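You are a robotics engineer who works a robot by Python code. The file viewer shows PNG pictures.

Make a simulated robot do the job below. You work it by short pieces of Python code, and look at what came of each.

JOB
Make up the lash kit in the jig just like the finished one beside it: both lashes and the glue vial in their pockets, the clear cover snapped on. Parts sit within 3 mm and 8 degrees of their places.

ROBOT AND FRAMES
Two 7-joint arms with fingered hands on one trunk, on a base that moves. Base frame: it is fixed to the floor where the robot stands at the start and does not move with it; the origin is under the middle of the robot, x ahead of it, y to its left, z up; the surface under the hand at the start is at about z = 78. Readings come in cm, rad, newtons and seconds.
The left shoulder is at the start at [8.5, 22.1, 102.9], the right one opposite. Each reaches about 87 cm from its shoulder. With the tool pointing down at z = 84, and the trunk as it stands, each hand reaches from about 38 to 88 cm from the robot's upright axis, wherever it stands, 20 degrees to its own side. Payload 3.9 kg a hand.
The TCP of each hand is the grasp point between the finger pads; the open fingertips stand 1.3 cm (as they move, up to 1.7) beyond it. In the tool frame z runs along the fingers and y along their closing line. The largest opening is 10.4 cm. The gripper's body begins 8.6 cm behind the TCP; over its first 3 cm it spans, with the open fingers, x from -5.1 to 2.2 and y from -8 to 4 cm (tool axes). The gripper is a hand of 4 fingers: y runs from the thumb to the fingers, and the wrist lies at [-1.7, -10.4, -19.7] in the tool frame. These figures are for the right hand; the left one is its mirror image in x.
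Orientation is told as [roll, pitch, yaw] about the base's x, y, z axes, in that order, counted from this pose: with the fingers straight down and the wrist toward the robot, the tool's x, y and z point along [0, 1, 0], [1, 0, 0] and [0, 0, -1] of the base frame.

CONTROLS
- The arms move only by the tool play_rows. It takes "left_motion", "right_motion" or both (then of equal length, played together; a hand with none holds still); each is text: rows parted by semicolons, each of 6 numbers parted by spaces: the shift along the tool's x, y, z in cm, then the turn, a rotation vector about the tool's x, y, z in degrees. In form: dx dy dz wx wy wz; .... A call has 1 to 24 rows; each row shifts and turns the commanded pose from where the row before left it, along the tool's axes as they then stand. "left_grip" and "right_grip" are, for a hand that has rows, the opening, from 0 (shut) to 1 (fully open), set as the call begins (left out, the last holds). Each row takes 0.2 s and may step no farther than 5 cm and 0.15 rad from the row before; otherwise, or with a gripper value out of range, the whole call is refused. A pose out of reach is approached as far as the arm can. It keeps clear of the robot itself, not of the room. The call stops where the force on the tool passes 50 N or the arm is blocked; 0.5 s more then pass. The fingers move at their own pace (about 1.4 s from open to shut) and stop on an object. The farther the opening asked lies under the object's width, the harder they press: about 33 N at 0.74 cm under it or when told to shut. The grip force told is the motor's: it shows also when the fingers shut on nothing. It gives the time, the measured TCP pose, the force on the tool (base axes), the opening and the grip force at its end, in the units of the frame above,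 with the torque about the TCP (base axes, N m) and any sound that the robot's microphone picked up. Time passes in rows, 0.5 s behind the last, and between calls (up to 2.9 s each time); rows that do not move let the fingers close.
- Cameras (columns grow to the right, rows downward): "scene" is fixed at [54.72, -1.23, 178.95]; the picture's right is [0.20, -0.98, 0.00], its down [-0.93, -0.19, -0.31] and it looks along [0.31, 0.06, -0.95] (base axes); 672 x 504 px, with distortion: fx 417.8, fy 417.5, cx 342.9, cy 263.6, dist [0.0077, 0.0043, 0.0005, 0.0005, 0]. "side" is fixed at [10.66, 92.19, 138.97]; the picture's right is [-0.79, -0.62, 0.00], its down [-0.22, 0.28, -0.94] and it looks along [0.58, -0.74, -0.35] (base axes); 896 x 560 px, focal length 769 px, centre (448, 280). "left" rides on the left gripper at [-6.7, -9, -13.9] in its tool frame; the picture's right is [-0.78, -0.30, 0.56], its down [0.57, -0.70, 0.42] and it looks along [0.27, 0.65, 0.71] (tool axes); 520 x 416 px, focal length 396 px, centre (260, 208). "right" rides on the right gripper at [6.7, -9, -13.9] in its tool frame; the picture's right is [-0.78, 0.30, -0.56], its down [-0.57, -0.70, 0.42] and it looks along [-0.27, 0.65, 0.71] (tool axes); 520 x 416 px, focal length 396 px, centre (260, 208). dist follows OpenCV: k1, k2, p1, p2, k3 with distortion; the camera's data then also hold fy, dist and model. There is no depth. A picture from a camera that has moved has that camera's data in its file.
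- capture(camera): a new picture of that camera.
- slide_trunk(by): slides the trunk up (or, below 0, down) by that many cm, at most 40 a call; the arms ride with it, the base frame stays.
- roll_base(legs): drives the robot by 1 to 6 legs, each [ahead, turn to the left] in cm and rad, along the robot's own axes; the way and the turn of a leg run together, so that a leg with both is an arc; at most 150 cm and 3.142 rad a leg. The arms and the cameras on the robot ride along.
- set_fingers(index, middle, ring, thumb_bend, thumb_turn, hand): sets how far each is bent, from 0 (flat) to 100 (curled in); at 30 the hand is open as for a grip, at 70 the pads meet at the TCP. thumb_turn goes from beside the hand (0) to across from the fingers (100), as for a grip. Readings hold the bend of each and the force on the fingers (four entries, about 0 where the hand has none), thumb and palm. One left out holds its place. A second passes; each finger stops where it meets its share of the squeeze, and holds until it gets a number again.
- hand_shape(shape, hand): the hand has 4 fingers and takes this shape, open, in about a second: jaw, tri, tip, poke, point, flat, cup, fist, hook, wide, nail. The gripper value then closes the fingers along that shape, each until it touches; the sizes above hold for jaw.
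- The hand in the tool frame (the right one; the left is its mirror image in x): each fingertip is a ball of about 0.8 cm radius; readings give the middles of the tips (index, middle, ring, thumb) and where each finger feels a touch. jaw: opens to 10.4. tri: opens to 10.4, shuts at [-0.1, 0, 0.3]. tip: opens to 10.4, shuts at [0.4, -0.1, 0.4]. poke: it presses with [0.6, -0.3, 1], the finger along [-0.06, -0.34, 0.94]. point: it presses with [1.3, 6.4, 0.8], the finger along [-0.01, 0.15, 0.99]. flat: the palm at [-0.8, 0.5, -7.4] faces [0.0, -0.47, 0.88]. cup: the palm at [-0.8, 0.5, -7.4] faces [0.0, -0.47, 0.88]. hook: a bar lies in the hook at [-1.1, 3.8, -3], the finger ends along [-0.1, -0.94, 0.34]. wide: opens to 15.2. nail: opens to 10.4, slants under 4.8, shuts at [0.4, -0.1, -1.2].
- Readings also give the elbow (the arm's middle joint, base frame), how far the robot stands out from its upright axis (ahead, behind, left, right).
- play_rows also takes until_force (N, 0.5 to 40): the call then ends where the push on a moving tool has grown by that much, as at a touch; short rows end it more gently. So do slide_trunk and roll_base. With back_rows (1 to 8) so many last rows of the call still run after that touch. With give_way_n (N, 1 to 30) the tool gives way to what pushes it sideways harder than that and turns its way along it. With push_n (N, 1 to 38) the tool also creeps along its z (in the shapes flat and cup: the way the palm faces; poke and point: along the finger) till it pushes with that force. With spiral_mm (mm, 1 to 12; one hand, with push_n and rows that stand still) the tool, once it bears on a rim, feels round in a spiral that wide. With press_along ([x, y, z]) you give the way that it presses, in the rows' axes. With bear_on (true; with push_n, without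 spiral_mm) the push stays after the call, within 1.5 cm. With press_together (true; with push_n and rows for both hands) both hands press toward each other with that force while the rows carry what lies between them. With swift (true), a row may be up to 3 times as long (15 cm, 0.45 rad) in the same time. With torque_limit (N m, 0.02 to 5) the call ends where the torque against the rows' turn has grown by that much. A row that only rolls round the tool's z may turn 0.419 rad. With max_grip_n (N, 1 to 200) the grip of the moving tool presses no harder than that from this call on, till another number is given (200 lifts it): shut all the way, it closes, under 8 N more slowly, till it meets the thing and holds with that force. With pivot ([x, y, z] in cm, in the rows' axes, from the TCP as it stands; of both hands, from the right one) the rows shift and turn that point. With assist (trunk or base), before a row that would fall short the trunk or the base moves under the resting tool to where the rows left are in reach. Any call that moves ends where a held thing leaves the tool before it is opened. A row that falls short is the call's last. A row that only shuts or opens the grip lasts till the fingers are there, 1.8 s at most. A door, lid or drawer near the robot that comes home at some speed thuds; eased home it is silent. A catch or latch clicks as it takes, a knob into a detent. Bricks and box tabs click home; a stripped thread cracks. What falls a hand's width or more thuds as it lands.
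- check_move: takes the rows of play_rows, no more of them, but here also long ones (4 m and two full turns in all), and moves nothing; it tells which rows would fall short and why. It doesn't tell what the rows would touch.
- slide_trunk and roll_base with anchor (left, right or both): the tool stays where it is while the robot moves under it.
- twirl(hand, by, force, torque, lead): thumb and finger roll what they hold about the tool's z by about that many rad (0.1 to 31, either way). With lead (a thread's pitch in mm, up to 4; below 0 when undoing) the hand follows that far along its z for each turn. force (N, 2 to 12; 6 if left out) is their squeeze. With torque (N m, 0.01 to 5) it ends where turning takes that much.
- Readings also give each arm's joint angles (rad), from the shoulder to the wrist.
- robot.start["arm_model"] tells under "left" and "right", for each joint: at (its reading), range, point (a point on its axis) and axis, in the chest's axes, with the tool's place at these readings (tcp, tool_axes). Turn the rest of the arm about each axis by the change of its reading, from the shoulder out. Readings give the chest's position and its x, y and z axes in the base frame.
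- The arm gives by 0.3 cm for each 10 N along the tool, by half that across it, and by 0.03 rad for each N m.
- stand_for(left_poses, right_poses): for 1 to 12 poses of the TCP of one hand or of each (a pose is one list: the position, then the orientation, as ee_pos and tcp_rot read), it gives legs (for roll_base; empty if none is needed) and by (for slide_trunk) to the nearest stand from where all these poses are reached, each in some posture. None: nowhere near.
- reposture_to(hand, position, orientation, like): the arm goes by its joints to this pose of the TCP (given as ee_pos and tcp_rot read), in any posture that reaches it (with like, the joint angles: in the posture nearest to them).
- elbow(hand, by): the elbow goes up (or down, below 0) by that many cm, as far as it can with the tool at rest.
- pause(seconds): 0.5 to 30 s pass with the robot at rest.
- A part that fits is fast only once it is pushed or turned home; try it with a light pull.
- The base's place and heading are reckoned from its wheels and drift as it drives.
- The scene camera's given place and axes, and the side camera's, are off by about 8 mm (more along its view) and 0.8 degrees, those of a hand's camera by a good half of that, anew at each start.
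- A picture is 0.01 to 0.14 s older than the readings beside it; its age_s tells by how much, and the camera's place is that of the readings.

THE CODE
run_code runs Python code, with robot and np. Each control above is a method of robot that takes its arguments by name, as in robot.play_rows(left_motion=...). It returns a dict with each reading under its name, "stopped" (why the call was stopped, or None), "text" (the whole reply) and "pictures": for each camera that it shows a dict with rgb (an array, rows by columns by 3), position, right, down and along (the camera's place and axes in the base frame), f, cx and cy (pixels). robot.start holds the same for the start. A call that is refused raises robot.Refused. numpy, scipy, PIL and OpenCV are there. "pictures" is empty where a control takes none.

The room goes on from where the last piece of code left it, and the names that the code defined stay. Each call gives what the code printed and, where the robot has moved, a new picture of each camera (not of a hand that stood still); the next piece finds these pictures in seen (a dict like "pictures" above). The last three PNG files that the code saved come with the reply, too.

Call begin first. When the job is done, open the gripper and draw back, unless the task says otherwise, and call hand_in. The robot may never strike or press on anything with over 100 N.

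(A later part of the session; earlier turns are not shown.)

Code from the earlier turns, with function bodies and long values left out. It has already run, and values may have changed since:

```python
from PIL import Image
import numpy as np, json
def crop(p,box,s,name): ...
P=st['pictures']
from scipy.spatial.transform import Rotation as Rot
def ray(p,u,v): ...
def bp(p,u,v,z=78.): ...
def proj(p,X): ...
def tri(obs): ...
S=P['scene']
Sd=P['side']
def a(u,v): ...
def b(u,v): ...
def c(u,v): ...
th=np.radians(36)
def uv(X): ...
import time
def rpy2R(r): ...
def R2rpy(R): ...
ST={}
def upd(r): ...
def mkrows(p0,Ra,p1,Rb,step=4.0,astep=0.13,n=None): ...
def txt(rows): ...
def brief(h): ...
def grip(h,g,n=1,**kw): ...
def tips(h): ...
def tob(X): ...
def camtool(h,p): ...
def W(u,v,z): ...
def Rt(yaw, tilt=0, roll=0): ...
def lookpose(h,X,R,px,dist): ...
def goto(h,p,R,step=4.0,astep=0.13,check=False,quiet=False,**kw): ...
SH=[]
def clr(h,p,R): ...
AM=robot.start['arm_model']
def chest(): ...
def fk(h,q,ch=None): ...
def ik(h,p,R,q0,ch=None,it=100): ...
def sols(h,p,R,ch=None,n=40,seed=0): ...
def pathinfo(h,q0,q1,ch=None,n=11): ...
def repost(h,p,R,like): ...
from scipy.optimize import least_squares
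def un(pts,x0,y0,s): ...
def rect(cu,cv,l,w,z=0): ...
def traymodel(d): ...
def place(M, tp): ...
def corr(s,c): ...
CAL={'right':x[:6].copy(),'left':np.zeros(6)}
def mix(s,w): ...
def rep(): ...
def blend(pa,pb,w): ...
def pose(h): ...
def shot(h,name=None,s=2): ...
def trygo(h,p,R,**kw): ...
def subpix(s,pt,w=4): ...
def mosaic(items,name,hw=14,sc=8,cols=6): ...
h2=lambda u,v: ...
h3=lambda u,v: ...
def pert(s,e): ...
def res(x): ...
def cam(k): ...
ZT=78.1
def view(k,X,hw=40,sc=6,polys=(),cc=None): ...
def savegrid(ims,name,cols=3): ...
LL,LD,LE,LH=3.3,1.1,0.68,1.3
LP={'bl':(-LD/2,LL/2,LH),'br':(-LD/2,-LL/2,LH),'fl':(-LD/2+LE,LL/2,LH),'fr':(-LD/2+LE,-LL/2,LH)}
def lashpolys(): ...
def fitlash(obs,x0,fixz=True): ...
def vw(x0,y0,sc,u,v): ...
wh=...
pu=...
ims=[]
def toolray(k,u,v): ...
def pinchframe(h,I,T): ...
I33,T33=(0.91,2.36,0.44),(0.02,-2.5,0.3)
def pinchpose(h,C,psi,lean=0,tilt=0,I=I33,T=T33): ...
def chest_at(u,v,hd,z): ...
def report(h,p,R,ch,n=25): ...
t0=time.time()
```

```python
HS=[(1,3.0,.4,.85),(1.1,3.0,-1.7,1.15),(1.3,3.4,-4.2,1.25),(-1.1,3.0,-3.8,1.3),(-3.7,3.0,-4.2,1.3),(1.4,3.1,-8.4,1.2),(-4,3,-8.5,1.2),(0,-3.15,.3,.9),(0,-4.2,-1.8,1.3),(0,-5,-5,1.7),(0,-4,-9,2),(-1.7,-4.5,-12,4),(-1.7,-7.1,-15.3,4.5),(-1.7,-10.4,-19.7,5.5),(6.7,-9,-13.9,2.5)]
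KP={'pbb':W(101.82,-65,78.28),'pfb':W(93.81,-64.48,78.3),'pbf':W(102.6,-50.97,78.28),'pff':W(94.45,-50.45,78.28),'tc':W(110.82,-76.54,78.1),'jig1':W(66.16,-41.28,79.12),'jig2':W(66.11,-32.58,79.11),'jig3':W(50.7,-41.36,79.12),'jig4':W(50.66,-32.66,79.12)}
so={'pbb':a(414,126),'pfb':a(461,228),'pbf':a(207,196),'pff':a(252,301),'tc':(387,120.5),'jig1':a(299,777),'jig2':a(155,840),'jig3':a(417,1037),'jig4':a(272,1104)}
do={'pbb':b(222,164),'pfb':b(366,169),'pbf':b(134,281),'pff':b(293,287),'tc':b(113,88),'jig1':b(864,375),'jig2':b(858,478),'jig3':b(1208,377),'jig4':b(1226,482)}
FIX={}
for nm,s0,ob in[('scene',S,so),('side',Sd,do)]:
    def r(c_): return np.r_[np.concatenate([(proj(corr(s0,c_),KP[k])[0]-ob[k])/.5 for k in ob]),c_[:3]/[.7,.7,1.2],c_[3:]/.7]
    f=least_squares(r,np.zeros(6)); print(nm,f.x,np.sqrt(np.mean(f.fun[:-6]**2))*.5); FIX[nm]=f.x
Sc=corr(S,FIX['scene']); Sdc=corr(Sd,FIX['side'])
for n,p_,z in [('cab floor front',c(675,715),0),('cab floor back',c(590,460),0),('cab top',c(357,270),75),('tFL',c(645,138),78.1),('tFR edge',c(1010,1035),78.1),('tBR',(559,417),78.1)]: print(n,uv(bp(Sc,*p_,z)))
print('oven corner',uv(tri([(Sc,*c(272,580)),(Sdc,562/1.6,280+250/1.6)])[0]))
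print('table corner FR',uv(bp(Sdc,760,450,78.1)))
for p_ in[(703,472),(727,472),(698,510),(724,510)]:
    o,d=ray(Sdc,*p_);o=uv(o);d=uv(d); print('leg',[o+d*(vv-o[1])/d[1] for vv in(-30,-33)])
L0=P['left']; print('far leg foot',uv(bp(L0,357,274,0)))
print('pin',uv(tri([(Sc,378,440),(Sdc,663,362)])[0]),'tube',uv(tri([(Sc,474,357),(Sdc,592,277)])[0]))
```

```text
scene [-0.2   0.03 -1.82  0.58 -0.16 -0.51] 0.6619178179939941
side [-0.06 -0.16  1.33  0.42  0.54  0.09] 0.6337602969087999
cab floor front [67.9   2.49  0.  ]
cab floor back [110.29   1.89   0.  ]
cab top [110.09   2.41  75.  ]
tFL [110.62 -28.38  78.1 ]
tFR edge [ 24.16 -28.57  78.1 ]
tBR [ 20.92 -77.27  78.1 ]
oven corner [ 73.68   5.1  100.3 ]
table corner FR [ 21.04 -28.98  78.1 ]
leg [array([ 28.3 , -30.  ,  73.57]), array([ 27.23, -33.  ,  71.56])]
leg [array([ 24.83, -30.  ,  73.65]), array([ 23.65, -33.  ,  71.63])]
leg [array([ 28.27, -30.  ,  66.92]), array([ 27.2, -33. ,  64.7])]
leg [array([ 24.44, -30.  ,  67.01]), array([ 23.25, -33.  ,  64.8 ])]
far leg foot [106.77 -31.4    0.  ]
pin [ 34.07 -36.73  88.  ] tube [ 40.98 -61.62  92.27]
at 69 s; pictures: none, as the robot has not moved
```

```python
def baseclr(u,v,hd):
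    cs,sn=np.cos(np.radians(hd)),np.sin(np.radians(hd))
    def sd(pts):
        d=np.array(pts,float)-[u,v]; x=np.abs(d[:,0]*cs+d[:,1]*sn)-14; y=np.abs(-d[:,0]*sn+d[:,1]*cs)-12
        return (np.hypot(np.maximum(x,0),np.maximum(y,0))+np.minimum(np.maximum(x,y),0)-9.5).min()
    cab=[(67.5,vv) for vv in np.arange(2,40,1)]+[(uu,2) for uu in np.arange(68,110,1)]
    leg=[(24,-30.3),(28,-30.3),(28,-34),(24,-34),(26,-30.3),(28,-32)]
    return round(sd(cab),1),round(sd(leg),1)
def best(h,p,R,ch,seeds):
    o=[]
    for q0 in seeds:
        q,e=ik(h,p,R,q0,ch,60); rg=np.array(AM[h]['range'])
        if e<1e-3: o.append((np.minimum(q-rg[:,0],rg[:,1]-q).min(),q))
    return max(o,key=lambda t:t[0]) if o else (None,None)
seeds=[[0.7,0.9,-0.9,1.0,0.5,-1.2,1.2],[0.7,0.9,-0.9,1.0,1.5,-1.2,0],[0.7,0.9,-0.9,1.0,-.5,-1.2,2.]]
G={'purple':('right',W(96.15,-71.3,79.1),-54,15),'whiteEnd':('right',W(106.3,-59.7,79.1),62,20),'whiteSide':('right',W(106.3,-59.7,79.1),-28,10),'whiteL':('left',W(106.3,-59.7,79.1),-118,-25),'purpleL':('left',W(96.15,-71.3,79.1),-54,10)}
for k,(h,C,psi,lean) in G.items():
    p,R=pinchpose(h,C,psi,lean); print(k,clr(h,p,R))
for st_ in [(33,-6,0),(36,-4,0),(38,-4,-10),(38,-4,10),(40,-5,0),(36,-2,20),(36,-2,-49),(42,-9,-49),(38,-2,-90),(36,-2,-70)]:
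    ch=chest_at(*st_,108); out=[]
    for k,(h,C,psi,lean) in G.items():
        p,R=pinchpose(h,C,psi,lean); m,q=best(h,p,R,ch,seeds)
        out.append(k+(' -' if m is None else ' m%.2f q4 %.2f'%(m,q[3])))
    print(st_,baseclr(*st_),out)
```

```text
purple clear left wall 9.1 back wall 1.2
whiteEnd clear left wall 0.9 back wall 5.5
whiteSide clear left wall 0.9 back wall 12.2
whiteL clear left wall 2.1 back wall 13.6
purpleL clear left wall 8.3 back wall 2.5
(33, -6, 0) (np.float64(11.0), np.float64(2.8)) ['purple m0.78 q4 0.87', 'whiteEnd -', 'whiteSide m0.80 q4 0.84', 'whiteL -', 'purpleL -']
(36, -4, 0) (np.float64(8.0), np.float64(4.8)) ['purple m0.78 q4 1.01', 'whiteEnd -', 'whiteSide m0.99 q4 1.03', 'whiteL -', 'purpleL -']
(38, -4, -10) (np.float64(4.1), np.float64(6.1)) ['purple m0.77 q4 0.91', 'whiteEnd -', 'whiteSide m0.87 q4 0.91', 'whiteL -', 'purpleL -']
(38, -4, 10) (np.float64(6.6), np.float64(2.6)) ['purple m0.87 q4 1.29', 'whiteEnd m0.74 q4 0.78', 'whiteSide m1.03 q4 1.33', 'whiteL -', 'purpleL -']
(40, -5, 0) (np.float64(4.0), np.float64(3.8)) ['purple m0.74 q4 1.30', 'whiteEnd m0.84 q4 0.88', 'whiteSide m0.93 q4 1.31', 'whiteL -', 'purpleL -']
(36, -2, 20) (np.float64(7.5), np.float64(2.8)) ['purple m0.95 q4 1.14', 'whiteEnd -', 'whiteSide m1.00 q4 1.25', 'whiteL -', 'purpleL -']
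(36, -2, -49) (np.float64(5.4), np.float64(3.3)) ['purple -', 'whiteEnd -', 'whiteSide -', 'whiteL -', 'purpleL -']
(42, -9, -49) (np.float64(5.0), np.float64(3.0)) ['purple -', 'whiteEnd -', 'whiteSide -', 'whiteL m0.96 q4 1.00', 'purpleL -']
(38, -2, -90) (np.float64(8.0), np.float64(4.8)) ['purple -', 'whiteEnd -', 'whiteSide -', 'whiteL m1.05 q4 1.24', 'purpleL m1.01 q4 1.05']
(36, -2, -70) (np.float64(9.5), np.float64(1.6)) ['purple -', 'whiteEnd -', 'whiteSide -', 'whiteL m0.68 q4 0.71', 'purpleL -']
at 69 s; pictures: none, as the robot has not moved
```

```python
grip('right',0.3)
hd=np.degrees(ST['robot x, y, heading'][2]-th); B=np.r_[ST['robot x, y, heading'][:2],0]
def rel(ah,lf,z):
    bx,by,bh=ST['robot x, y, heading']; return np.array([bx+ah*np.cos(bh)-lf*np.sin(bh),by+ah*np.sin(bh)+lf*np.cos(bh),z])
trygo('right',rel(50,-18,112),Rt(hd+10,10)); print(ST['right_joint angles'])
if trygo('left',rel(52,26,122),Rt(hd+75,35)): shot('left','a.png',2); print(ST['left_joint angles'])
```

```text
right pos [ 73.24  10.99 112.07] uv [ 65.71 -34.16 112.07] rpy° [  0.29 -10.14  32.31] F [0.1, -0.2, -0.6] w 3.04 g 0.0 elb uv [ 31.65 -51.42 106.15] stop None
[0.41, 0.864, -0.194, 2.512, 0.689, -1.691, 0.764]
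left pos [ 57.89  52.37 122.15] uv [ 77.62   8.34 122.15] rpy° [  0.   -34.95  97.46] F [0.0, -1.0, -0.4] w 1.16 g 0.1 elb uv [ 52.85  21.38 145.96] stop None
shot 15
[2.416, 1.019, -2.183, 2.187, 1.47, -2.012, 2.499]
at 75 s; pictures: scene, right, left, side, a.png
```

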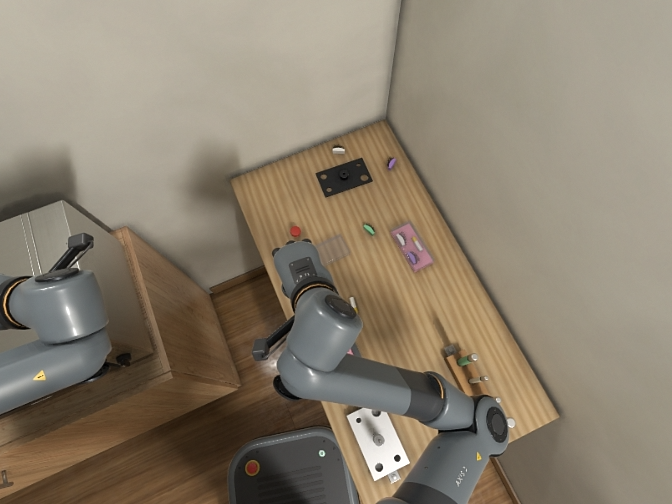

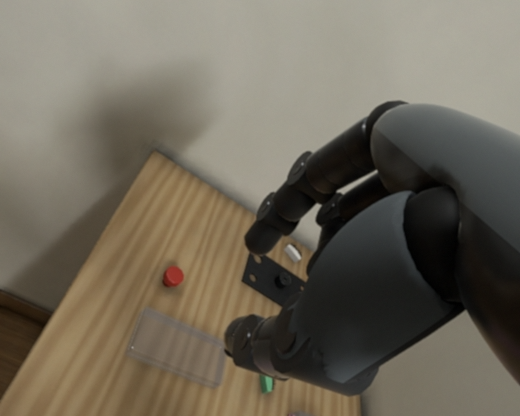

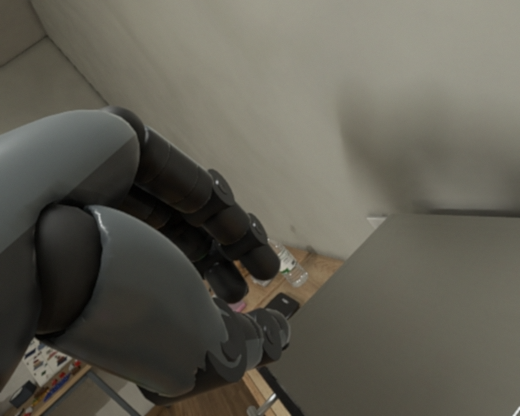

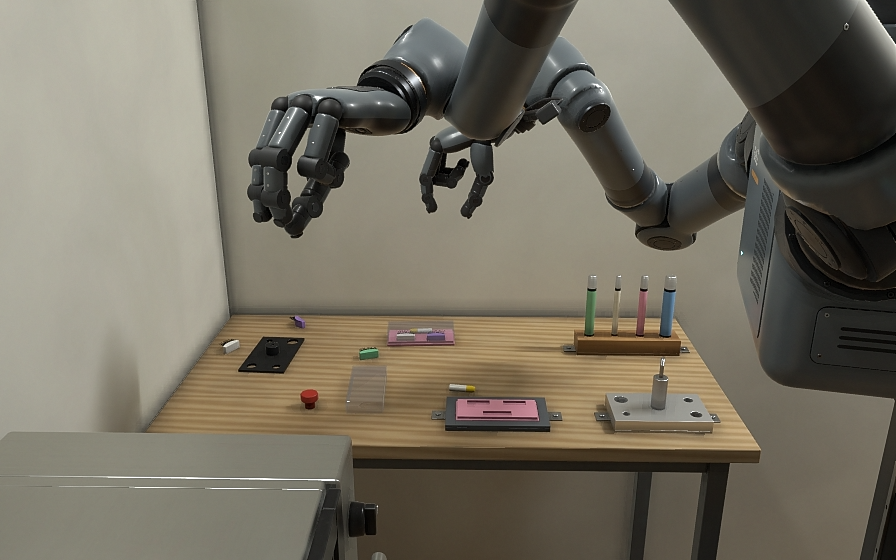

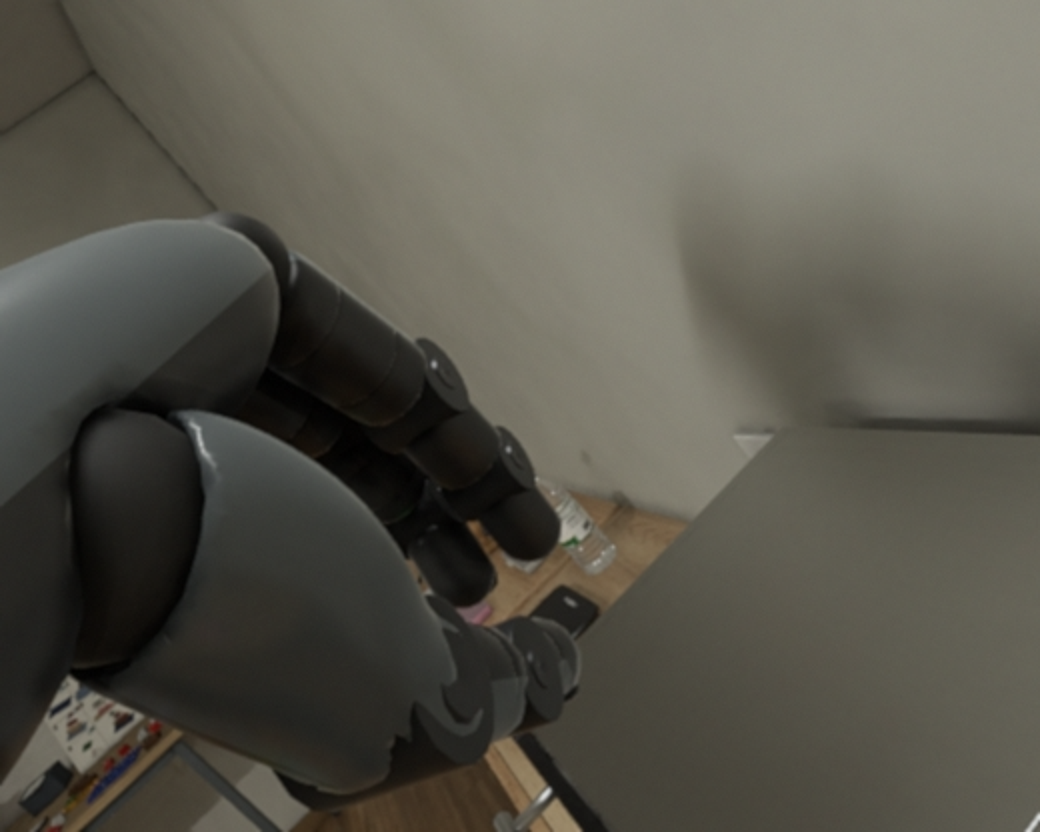

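```python
p=rel(52,20,120);R=Rt(hd-10,10)
trygo('left',p,R); print(ST['left_joint angles'])
q1,e=ik('left',p,R,[0.85,0.9,-0.3,2.2,0.8,-1.8,0.7]); print(q1,e,uv(fk('left',q1)[2][3]))
```

```text
left pos [ 60.37  46.93 119.97] uv [ 76.43   2.48 119.97] rpy° [ 0.23 -9.63 12.66] F [0.2, 1.2, -0.5] w 1.16 g 0.0 elb uv [ 44.66  38.58 136.91] stop None
[2.452, 1.78, -2.178, 2.447, 1.3, -0.93, 1.061]
[ 0.66  0.9  -0.1   2.39  0.91 -1.81  0.74] 7.297090834807271e-07 [ 55.83  30.83 110.96]
at 78 s; pictures: scene, left, side
```

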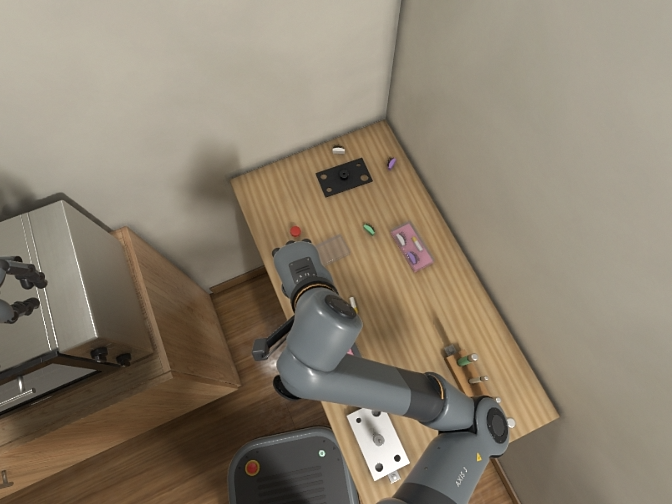

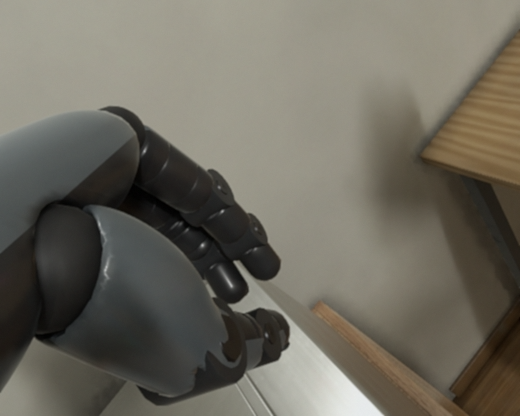

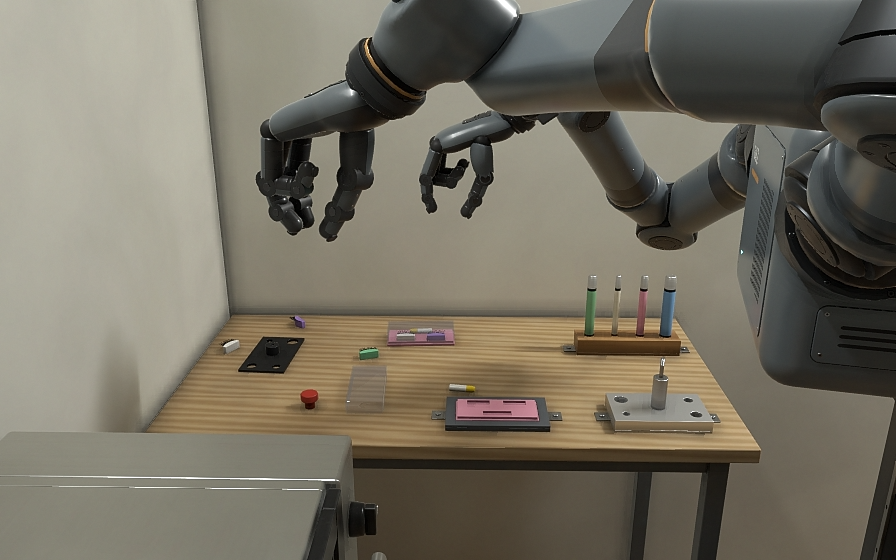

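```python
def basest():
    bx,by,bh=ST['robot x, y, heading']; b_=uv(np.array([bx,by,0])); return b_[0],b_[1],np.degrees(bh-th)
print([baseclr(21.04,-5.15,a_) for a_ in(-13,0,8,16)],[baseclr(37,-0.5,a_) for a_ in range(15,-95,-15)])
r=upd(robot.roll_base(legs=[[0,0.515],[16.5,0]])); print(r['stopped'],basest(),ST['stands out']); brief('left');brief('right')
```

```text
[(np.float64(20.6), np.float64(1.4)), (np.float64(23.0), np.float64(3.6)), (np.float64(23.5), np.float64(3.8)), (np.float64(23.1), np.float64(3.5))] [(np.float64(6.6), np.float64(5.1)), (np.float64(7.0), np.float64(8.3)), (np.float64(4.4), np.float64(9.6)), (np.float64(2.9), np.float64(8.8)), (np.float64(3.2), np.float64(6.0)), (np.float64(6.2), np.float64(3.5)), (np.float64(8.6), np.float64(3.7)), (np.float64(9.0), np.float64(6.3))]
None (np.float64(37.2000929186446), np.float64(-0.9093331865758119), np.float64(15.337018443721762)) [56.7, 24.0, 55.4, 50.3]
left pos [ 46.74  74.07 120.04] uv [ 81.35  32.45 120.04] rpy° [ 0.17 -9.97 41.65] F [-0.3, -0.3, 1.0] w 1.16 g 0.1 elb uv [ 36.47  48.77 136.66] stop None
right pos [ 75.36  48.56 112.11] uv [ 89.51  -5.01 112.11] rpy° [  0.4  -10.31  61.48] F [-0.3, -0.3, 0.3] w 3.04 g 0.1 elb uv [ 67.94 -36.43 105.89] stop None
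at 81 s; pictures: scene, right, left, side
```

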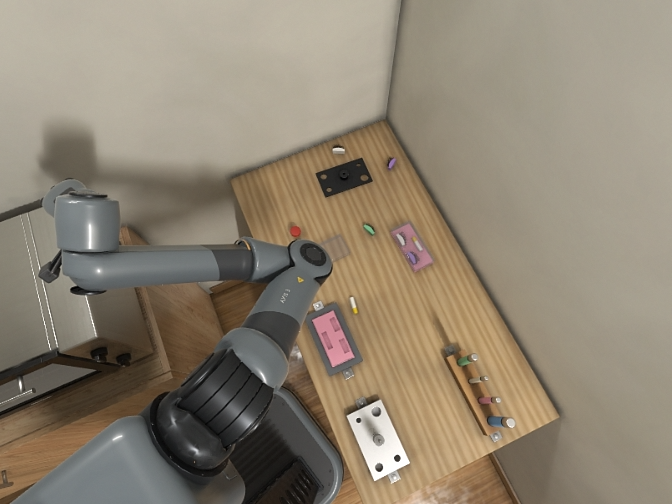

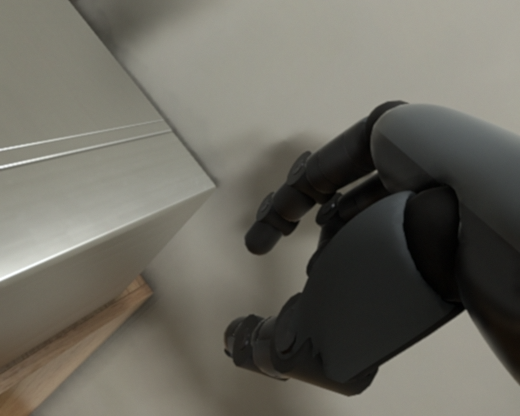

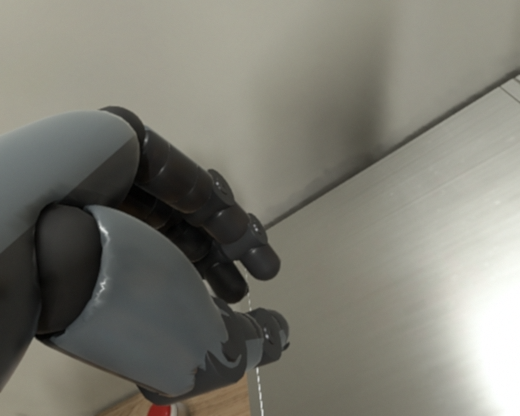

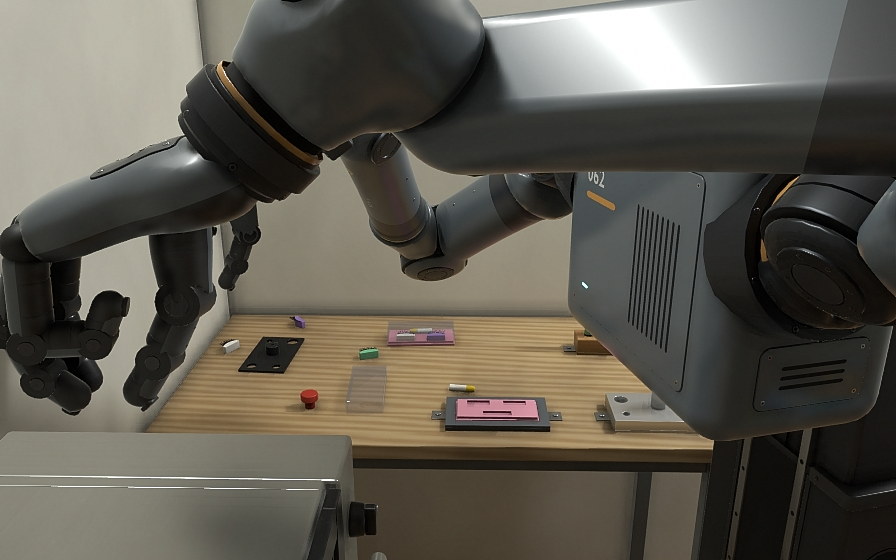

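```python
r=upd(robot.roll_base(legs=[[0,-1.838]])); print(r['stopped'],basest(),baseclr(*basest()),ST['stands out']); brief('left');brief('right'); print(r['text'][-400:])
```

```text
stopped in leg 1: the robot was blocked (base on something outside, ahead, 0.25 m up); the commanded pose is now the measured one (np.float64(37.44045573594061), np.float64(-0.7996713606675958), np.float64(-17.665350555813657)) (np.float64(3.6), np.float64(9.5)) [57.0, 24.2, 55.3, 50.4]
left pos [ 73.16  56.44 119.94] uv [ 92.36   2.66 119.94] rpy° [ 0.23 -9.74  8.59] F [-0.5, -0.5, -0.2] w 1.16 g 0.1 elb uv [ 63.94  41.31 136.69] stop stopped in leg 1: the robot was blocked (base on something outside, ahead, 0.25 m up); the commanded pose is now the measured one
right pos [ 83.22  19.46 112.04] uv [ 78.76 -33.17 112.04] rpy° [  0.52 -10.08  28.3 ] F [0.5, -0.5, -0.1] w 3.04 g 0.1 elb uv [ 43.25 -47.58 105.76] stop stopped in leg 1: the robot was blocked (base on something outside, ahead, 0.25 m up); the commanded pose is now the measured one
]
trunk travel left (down, up): [-67.4, 26.6]
robot x, y, heading: [30.76, 21.36, 0.32]
stands out: [57.0, 24.2, 55.3, 50.4]
chest position: [30.18, 21.25, 122.27]
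chest axes: [[0.9489, 0.3155, -0.0002], [-0.3155, 0.9489, 0.0004], [0.0003, -0.0004, 1.0]]
stops so far: 1
stopped in leg 1: the robot was blocked (base on something outside, ahead, 0.25 m up); the commanded pose is now the measured one
at 89 s; pictures: scene, right, left, side
```

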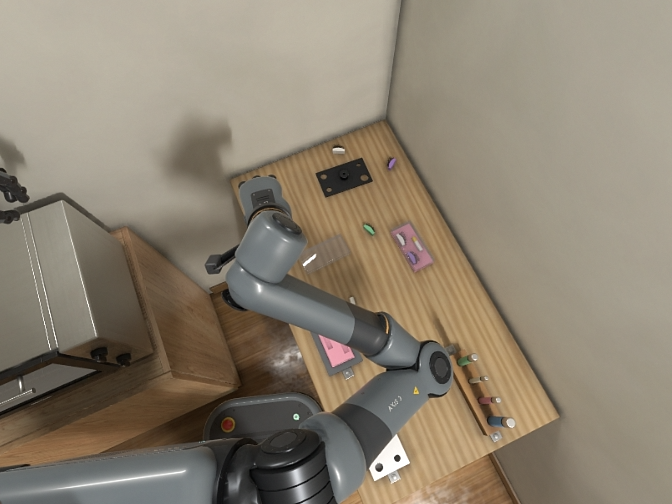

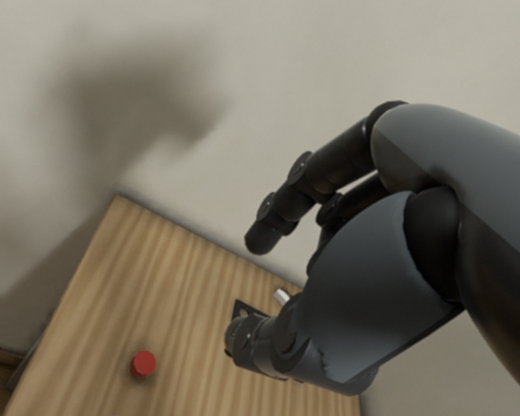

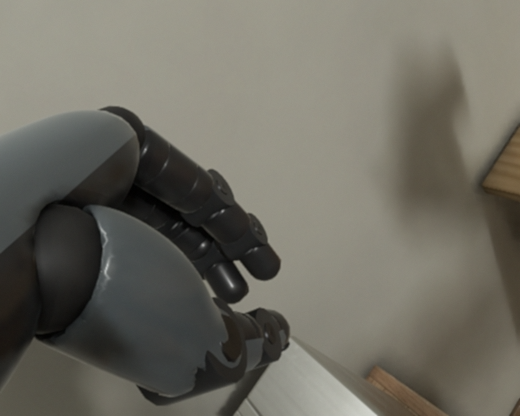

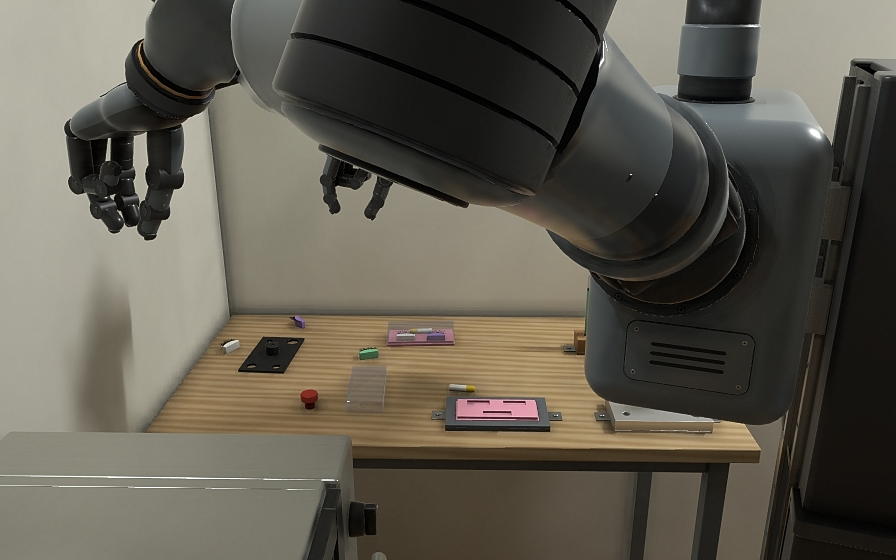

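```python
sc_now=dict(Sc); sc_now['rgb']=seen['scene']['rgb']
crop(seen['scene'],(150,330,370,504),5,'a.png')
for z in(24,27):
    a0,b0=uv(bp(Sc,252,467.5,z)),uv(bp(Sc,321.5,453,z)); a1,b1=uv(bp(Sc,228,424,z)),uv(bp(Sc,296,417,z))
    an=lambda a_,b_:np.degrees(np.arctan2(*(a_-b_)[1::-1]))-90
    R_=lambda d:Rot.from_euler('z',d,degrees=True).as_matrix()
    off=R_(13.25)@((a0+b0)/2-[21.04,-5.15,0]); h1=-13.25+an(a1,b1)-an(a0,b0)
    print(z,off,an(a0,b0),an(a1,b1),(a1+b1)/2-R_(h1)@off,h1)
def baseclr(u,v,hd):
    cs,sn=np.cos(np.radians(hd)),np.sin(np.radians(hd))
    def sd(pts):
        d=np.array(pts,float)-[u,v]; x=np.abs(d[:,0]*cs+d[:,1]*sn)-24; y=np.abs(-d[:,0]*sn+d[:,1]*cs)-22
        return (np.hypot(np.maximum(x,0),np.maximum(y,0))+np.minimum(np.maximum(x,y),0)).min()
    cab=[(67,vv) for vv in np.arange(2,80,.5)]+[(uu,2) for uu in np.arange(67,110,.5)]
    leg=[(24,-30.3),(28,-30.3),(28,-34),(24,-34),(26,-30.3),(28,-32)]
    return round(float(sd(cab)),1),round(float(sd(leg)),1)
print([baseclr(37.4,-.8,a_) for a_ in(-14,-17.7,-20,-25)])
def simlegs(st,legs):
    u,v,hd=st
    for d,t in legs:
        m=[99,99]
        for i in range(40):
            hd+=np.degrees(t)/80; u+=d/40*np.cos(np.radians(hd)); v+=d/40*np.sin(np.radians(hd)); hd+=np.degrees(t)/80
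            m=np.minimum(m,baseclr(u,v,hd))
        print([d,t],'-> %.1f %.1f %.1f'%(u,v,hd),m)
simlegs(basest(),[[-20,0],[0,0.85],[14,0],[0,-1.54],[11.5,0],[0,-0.57],[5,0]])
```

```text
24 [14.25 -0.03 24.  ] -13.15982958079006 -18.443331460695873 [36.7  -0.54  0.  ] -18.533501879905813
27 [14.5  -0.45 27.  ] -13.15982958079006 -18.443331460695873 [36.45 -0.59  0.  ] -18.533501879905813
[(1.0, 8.9), (0.1, 9.0), (-0.3, 8.9), (-1.1, 8.7)]
[-20, 0] -> 18.4 5.3 -17.7 [0.5 9. ]
[0, 0.85] -> 18.4 5.3 31.0 [17.   9.4]
[14, 0] -> 30.4 12.5 31.0 [ 4.7 11.4]
[0, -1.54] -> 30.4 12.5 -57.2 [ 4.1 10.3]
[11.5, 0] -> 36.6 2.8 -57.2 [3.1 3.2]
[0, -0.57] -> 36.6 2.8 -89.9 [3.3 1.7]
[5, 0] -> 36.6 -2.2 -89.9 [8.4 4.1]
at 89 s; pictures: a.png
```

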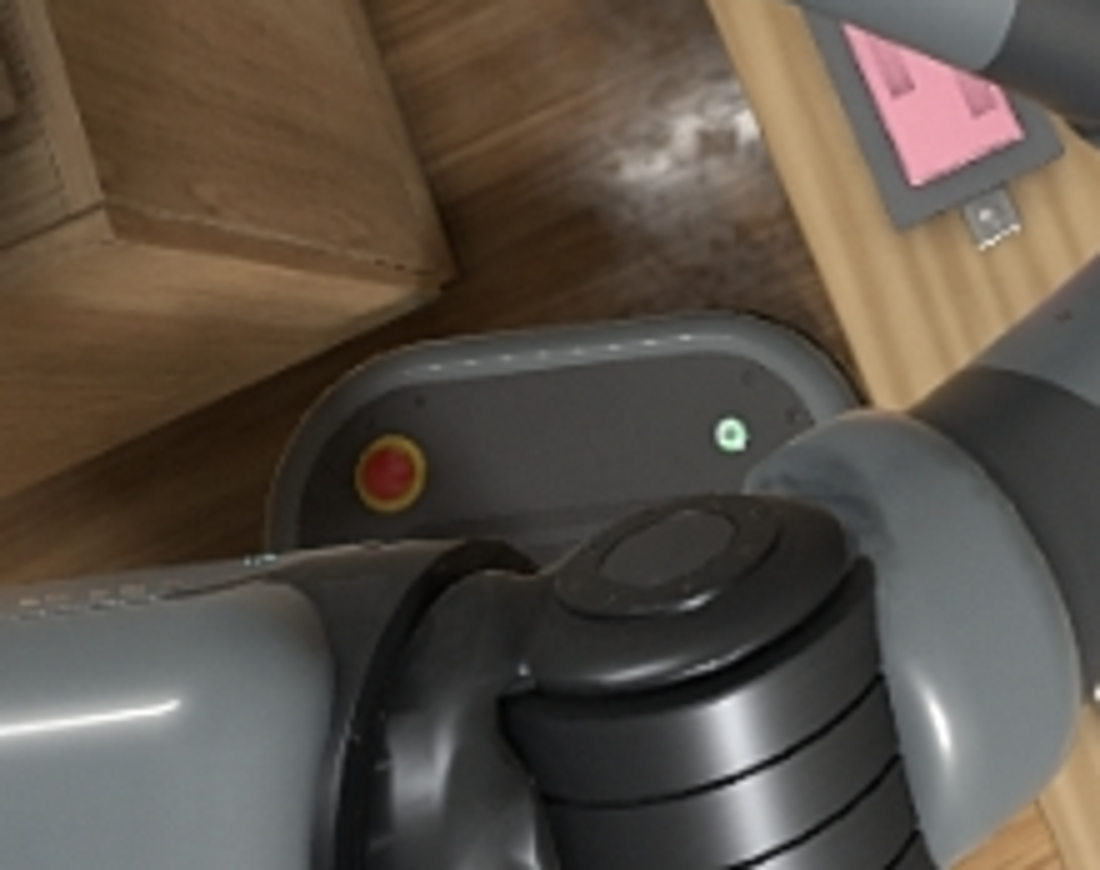

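```python
CAB=np.array([(66.2,vv) for vv in np.arange(2,80,.5)]+[(uu,2) for uu in np.arange(66.2,110,.5)]); LEG=np.array([(24,-30.3),(28,-30.3),(28,-34),(24,-34),(26,-30.3),(28,-32)])
def baseclr(u,v,hd):
    cs,sn=np.cos(np.radians(hd)),np.sin(np.radians(hd))
    def sd(pts):
        d=pts-[u,v]; x=np.abs(d[:,0]*cs+d[:,1]*sn)-23.7; y=np.abs(-d[:,0]*sn+d[:,1]*cs)-21.7
        return (np.hypot(np.maximum(x,0),np.maximum(y,0))+np.minimum(np.maximum(x,y),0)).min()
    return round(float(sd(CAB)),1),round(float(sd(LEG)),1)
def run(st,legs):
    u,v,hd=st;m=99
    for d,t in legs:
        for i in range(16):
            hd+=np.degrees(t)/32; u+=d/16*np.cos(np.radians(hd)); v+=d/16*np.sin(np.radians(hd)); hd+=np.degrees(t)/32
            m=min(m,*baseclr(u,v,hd))
    return (u,v,hd),m
out=[]
for uf in(35,36):
  for s1 in(0,2,4):
    for d in(6,10,14,18,24):
        for t in(0.3,0.45,0.6):
            for s2 in(4,8,12,16):
                e,m=run((uf,-2,-90),[[-s1,0],[-d,t],[-s2,0]])
                m=min(m,66.2-e[0]-32.1)
                out.append((round(m,1),uf,s1,d,t,s2,np.round(e,1)))
out.sort(key=lambda t:-t[0]); 
for o in out[:6]+[o for o in out if o[1]==36][:5]: print(o)
for st_ in [(35,-2,-90),(35,-2,-96)]:
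  for z in(104,110):
    ch=chest_at(*st_,z); out=[]
    for k,(h,C,psi,lean) in G.items():
        p,R=pinchpose(h,C,psi,lean); m,q=best(h,p,R,ch,seeds)
        if m is not None: out.append(k+' m%.2f q4 %.2f'%(m,q[3]))
    print(st_,z,baseclr(*st_),out)
```

```text
(4.9, 35, 4, 6, 0.45, 12, array([ 28.5,  18.6, -64.2]))
(4.9, 35, 4, 6, 0.45, 16, array([ 26.7,  22.2, -64.2]))
(4.9, 35, 4, 10, 0.3, 16, array([ 28.8,  27.1, -72.8]))
(4.9, 35, 4, 14, 0.3, 16, array([ 28.2,  31.1, -72.8]))
(4.9, 35, 4, 18, 0.3, 12, array([ 28.8,  31.2, -72.8]))
(4.9, 35, 4, 18, 0.3, 16, array([ 27.6,  35. , -72.8]))
(4.9, 36, 4, 14, 0.3, 16, array([ 29.2,  31.1, -72.8]))
(4.9, 36, 4, 18, 0.3, 16, array([ 28.6,  35. , -72.8]))
(4.9, 36, 4, 24, 0.3, 12, array([ 28.9,  37.1, -72.8]))
(4.9, 36, 4, 24, 0.3, 16, array([ 27.7,  40.9, -72.8]))
(4.9, 36, 4, 24, 0.45, 4, array([ 29. ,  28.8, -64.2]))
(35, -2, -90) 104 (9.5, 4.6) ['whiteL m1.02 q4 1.11', 'purpleL m0.92 q4 0.95']
(35, -2, -90) 110 (9.5, 4.6) ['whiteL m0.98 q4 1.02', 'purpleL m0.81 q4 0.85']
(35, -2, -96) 104 (7.1, 5.2) ['whiteL m0.77 q4 0.80', 'purpleL m1.03 q4 1.07']
(35, -2, -96) 110 (7.1, 5.2) ['whiteL m0.81 q4 1.04', 'purpleL m0.94 q4 0.98']
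at 89 s; pictures: none, as the robot has not moved
```

```python
simlegs((36.6,-.55,-18.5),[[-20,0],[0,1.188],[16.5,0],[0,-1.985]])
r=upd(robot.roll_base(legs=[[-20,0],[0,1.188],[16.3,0]])); print(r['stopped'],basest())
```

```text
[-20, 0] -> 17.6 5.8 -18.5 [0.7 9.2]
[0, 1.188] -> 17.6 5.8 49.6 [16.4  6.6]
[16.5, 0] -> 28.3 18.4 49.6 [6.  6.6]
[0, -1.985] -> 28.3 18.4 -64.2 [ 5.7 16.5]
stopped in leg 3: the robot was blocked (the scanner: something stands in an arm's way); the commanded pose is now the measured one (np.float64(25.801719840303797), np.float64(13.651294930609094), np.float64(49.65719037205808))
at 99 s; pictures: scene, right, left, side
```

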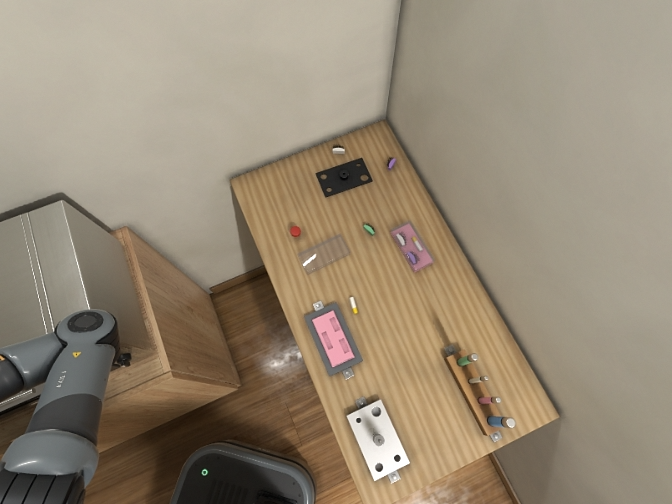

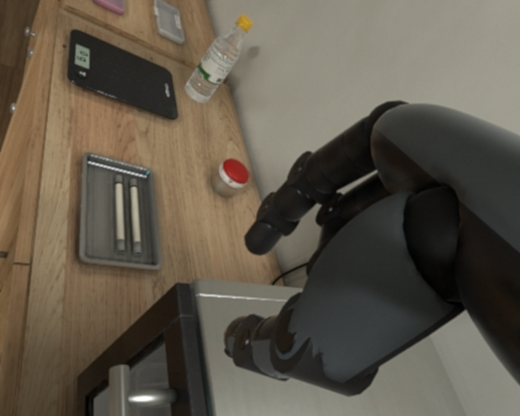

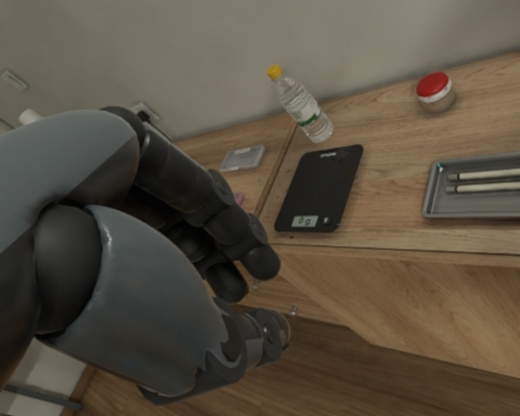

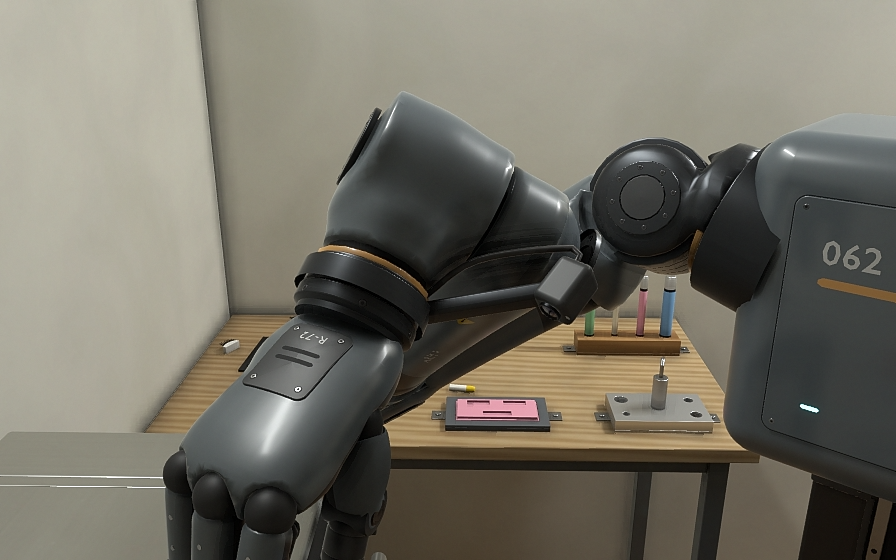

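```python
print(r['text'][-330:]); brief('right'); brief('left')
r=upd(robot.slide_trunk(by=12)); brief('right')
u_,v_,h_=basest(); simlegs((u_-.8,v_+.25,h_-.8),[[5.5,0],[0,-1.985]])
r=upd(robot.roll_base(legs=[[5.5,0],[0,-1.985]])); print(r['stopped'],basest()); brief('right'); brief('left')
```

```text
[12.85, 26.21, 1.495]
stands out: [57.0, 24.2, 55.4, 50.3]
chest position: [12.62, 26.43, 122.16]
chest axes: [[0.0756, 0.9971, -0.0001], [-0.9971, 0.0756, 0.0], [0.0, 0.0001, 1.0]]
stops so far: 2
stopped in leg 3: the robot was blocked (the scanner: something stands in an arm's way); the commanded pose is now the measured one
right pos [ 34.67  74.59 112.04] uv [ 71.89  39.97 112.04] rpy° [  0.4  -10.08  95.63] F [0.1, 0.3, -0.7] w 3.04 g 0.2 elb uv [ 71.54   1.61 106.18] stop stopped in leg 3: the robot was blocked (the scanner: something stands in an arm's way); the commanded pose is now the measured one
left pos [ -3.26  79.6  119.87] uv [ 44.15  66.31 119.87] rpy° [ 0.17 -9.68 75.75] F [0.3, 0.4, 0.6] w 1.16 g 0.0 elb uv [ -2.33  54.46 136.66] stop stopped in leg 3: the robot was blocked (the scanner: something stands in an arm's way); the commanded pose is now the measured one
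right pos [ 34.68  74.54 123.95] uv [ 71.87  39.92 123.95] rpy° [  0.4  -10.08  95.63] F [-1.0, -0.3, -1.0] w 3.04 g 0.0 elb uv [ 71.32   1.54 117.94] stop None
[5.5, 0] -> 28.6 18.1 48.9 [ 5.6 12.2]
[0, -1.985] -> 28.6 18.1 -64.9 [ 5.4 16.2]
None (np.float64(29.186668775566716), np.float64(18.225212365987918), np.float64(-62.01228389893937))
right pos [ 49.65  -6.53 124.09] uv [ 36.33 -34.47 124.09] rpy° [  0.4  -10.08 -16.21] F [0.2, 0.5, -1.0] w 3.04 g 0.0 elb uv [  1.14 -19.95 118.22] stop None
left pos [ 68.3   26.8  131.94] uv [ 71.01 -18.46 131.94] rpy° [  0.11  -9.68 -35.98] F [0.3, -0.1, -0.4] w 1.16 g 0.0 elb uv [ 77.43  29.18 148.68] stop None
at 107 s; pictures: scene, right, left, side
```

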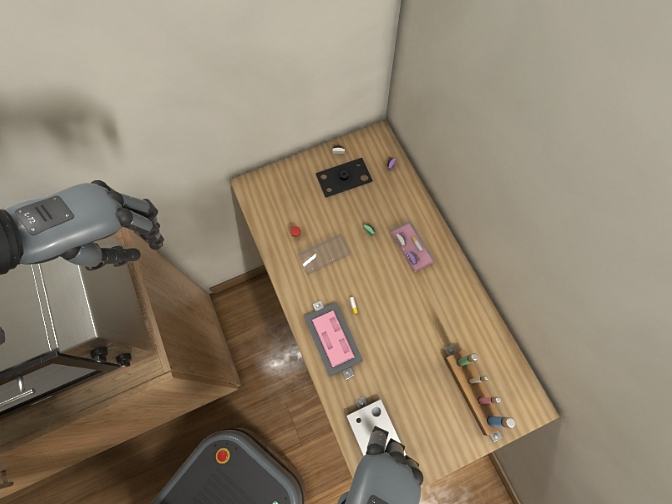

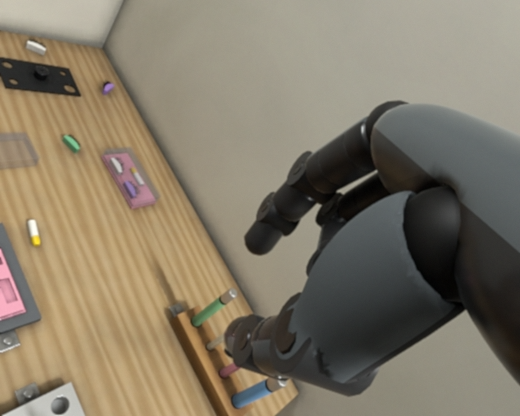

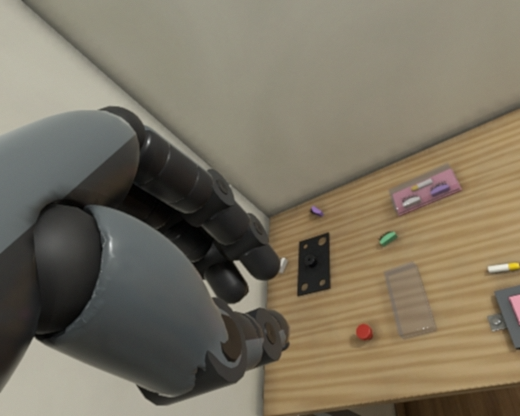

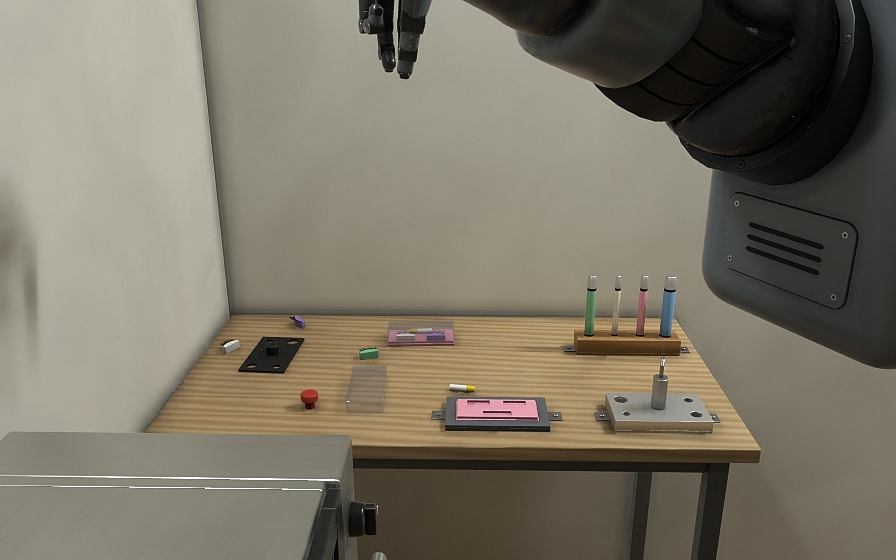

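```python
crop(seen['scene'],(180,420,320,504),8,'a.png')
pr=dict(seen['right']); pr['h']='right'; prc=corr(pr,CAL['right'])
KM={k:uv(v_) for k,v_ in KP.items()}
ob={'pbb':(68.5,68),'pfb':(80,96),'tc':(103,48),'jig3':(39.5,319.5)}
for k in ob: print(k,uv(bp(prc,*ob[k],KM[k][2]))-KM[k])
print(uv(bp(Sc,222.5,456,25)),uv(bp(Sc,252,467.5,25)),uv(bp(Sc,228,424,25)))
```

```text
pbb [ 0.19 -0.01  0.  ]
pfb [0.11 0.18 0.  ]
tc [ 0.04 -0.35  0.  ]
jig3 [0.34 0.07 0.  ]
[45.04 10.89 25.  ] [37.65  2.95 25.  ] [53.89  5.93 25.  ]
at 107 s; pictures: a.png
```

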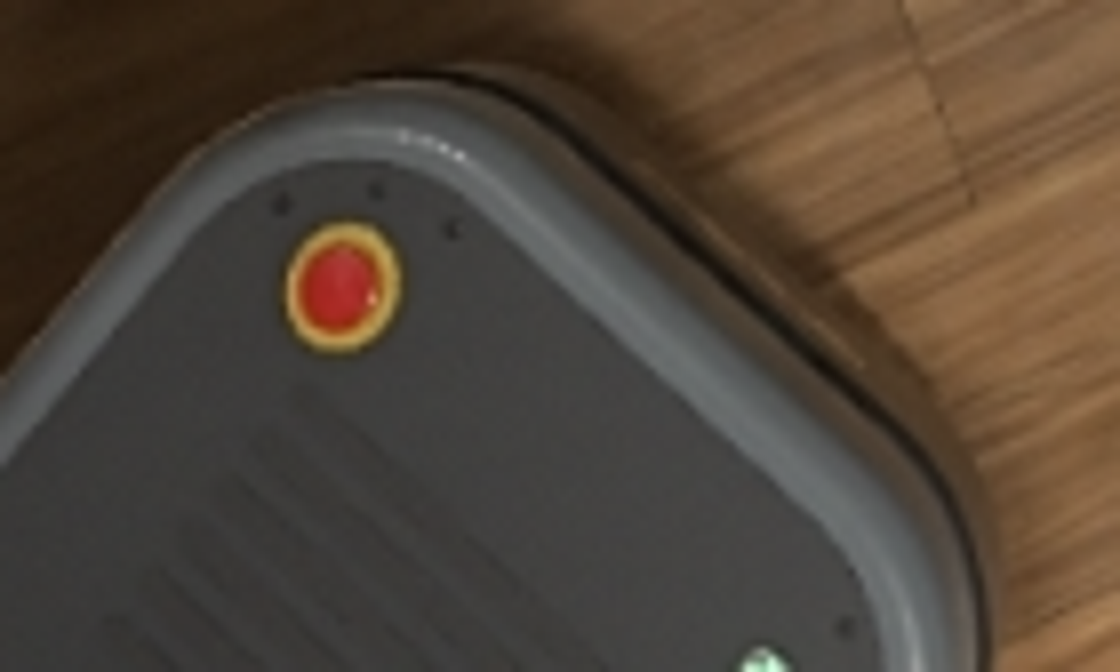

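```python
simlegs(basest(),[[10.5,0],[6,-0.49],[4.5,0]])
r=upd(robot.roll_base(legs=[[10.5,0],[6,-0.49]])); print(r['stopped'],basest(),baseclr(*basest()))
```

```text
[10.5, 0] -> 34.1 9.0 -62.0 [3.4 8.1]
[6, -0.49] -> 35.5 3.2 -90.1 [3.6 8. ]
[4.5, 0] -> 35.5 -1.3 -90.1 [8.9 5.3]
None (np.float64(35.182887749013226), np.float64(3.2385196680481907), np.float64(-89.62884962424505)) (9.3, 9.8)
at 110 s; pictures: scene, right, left, side
```

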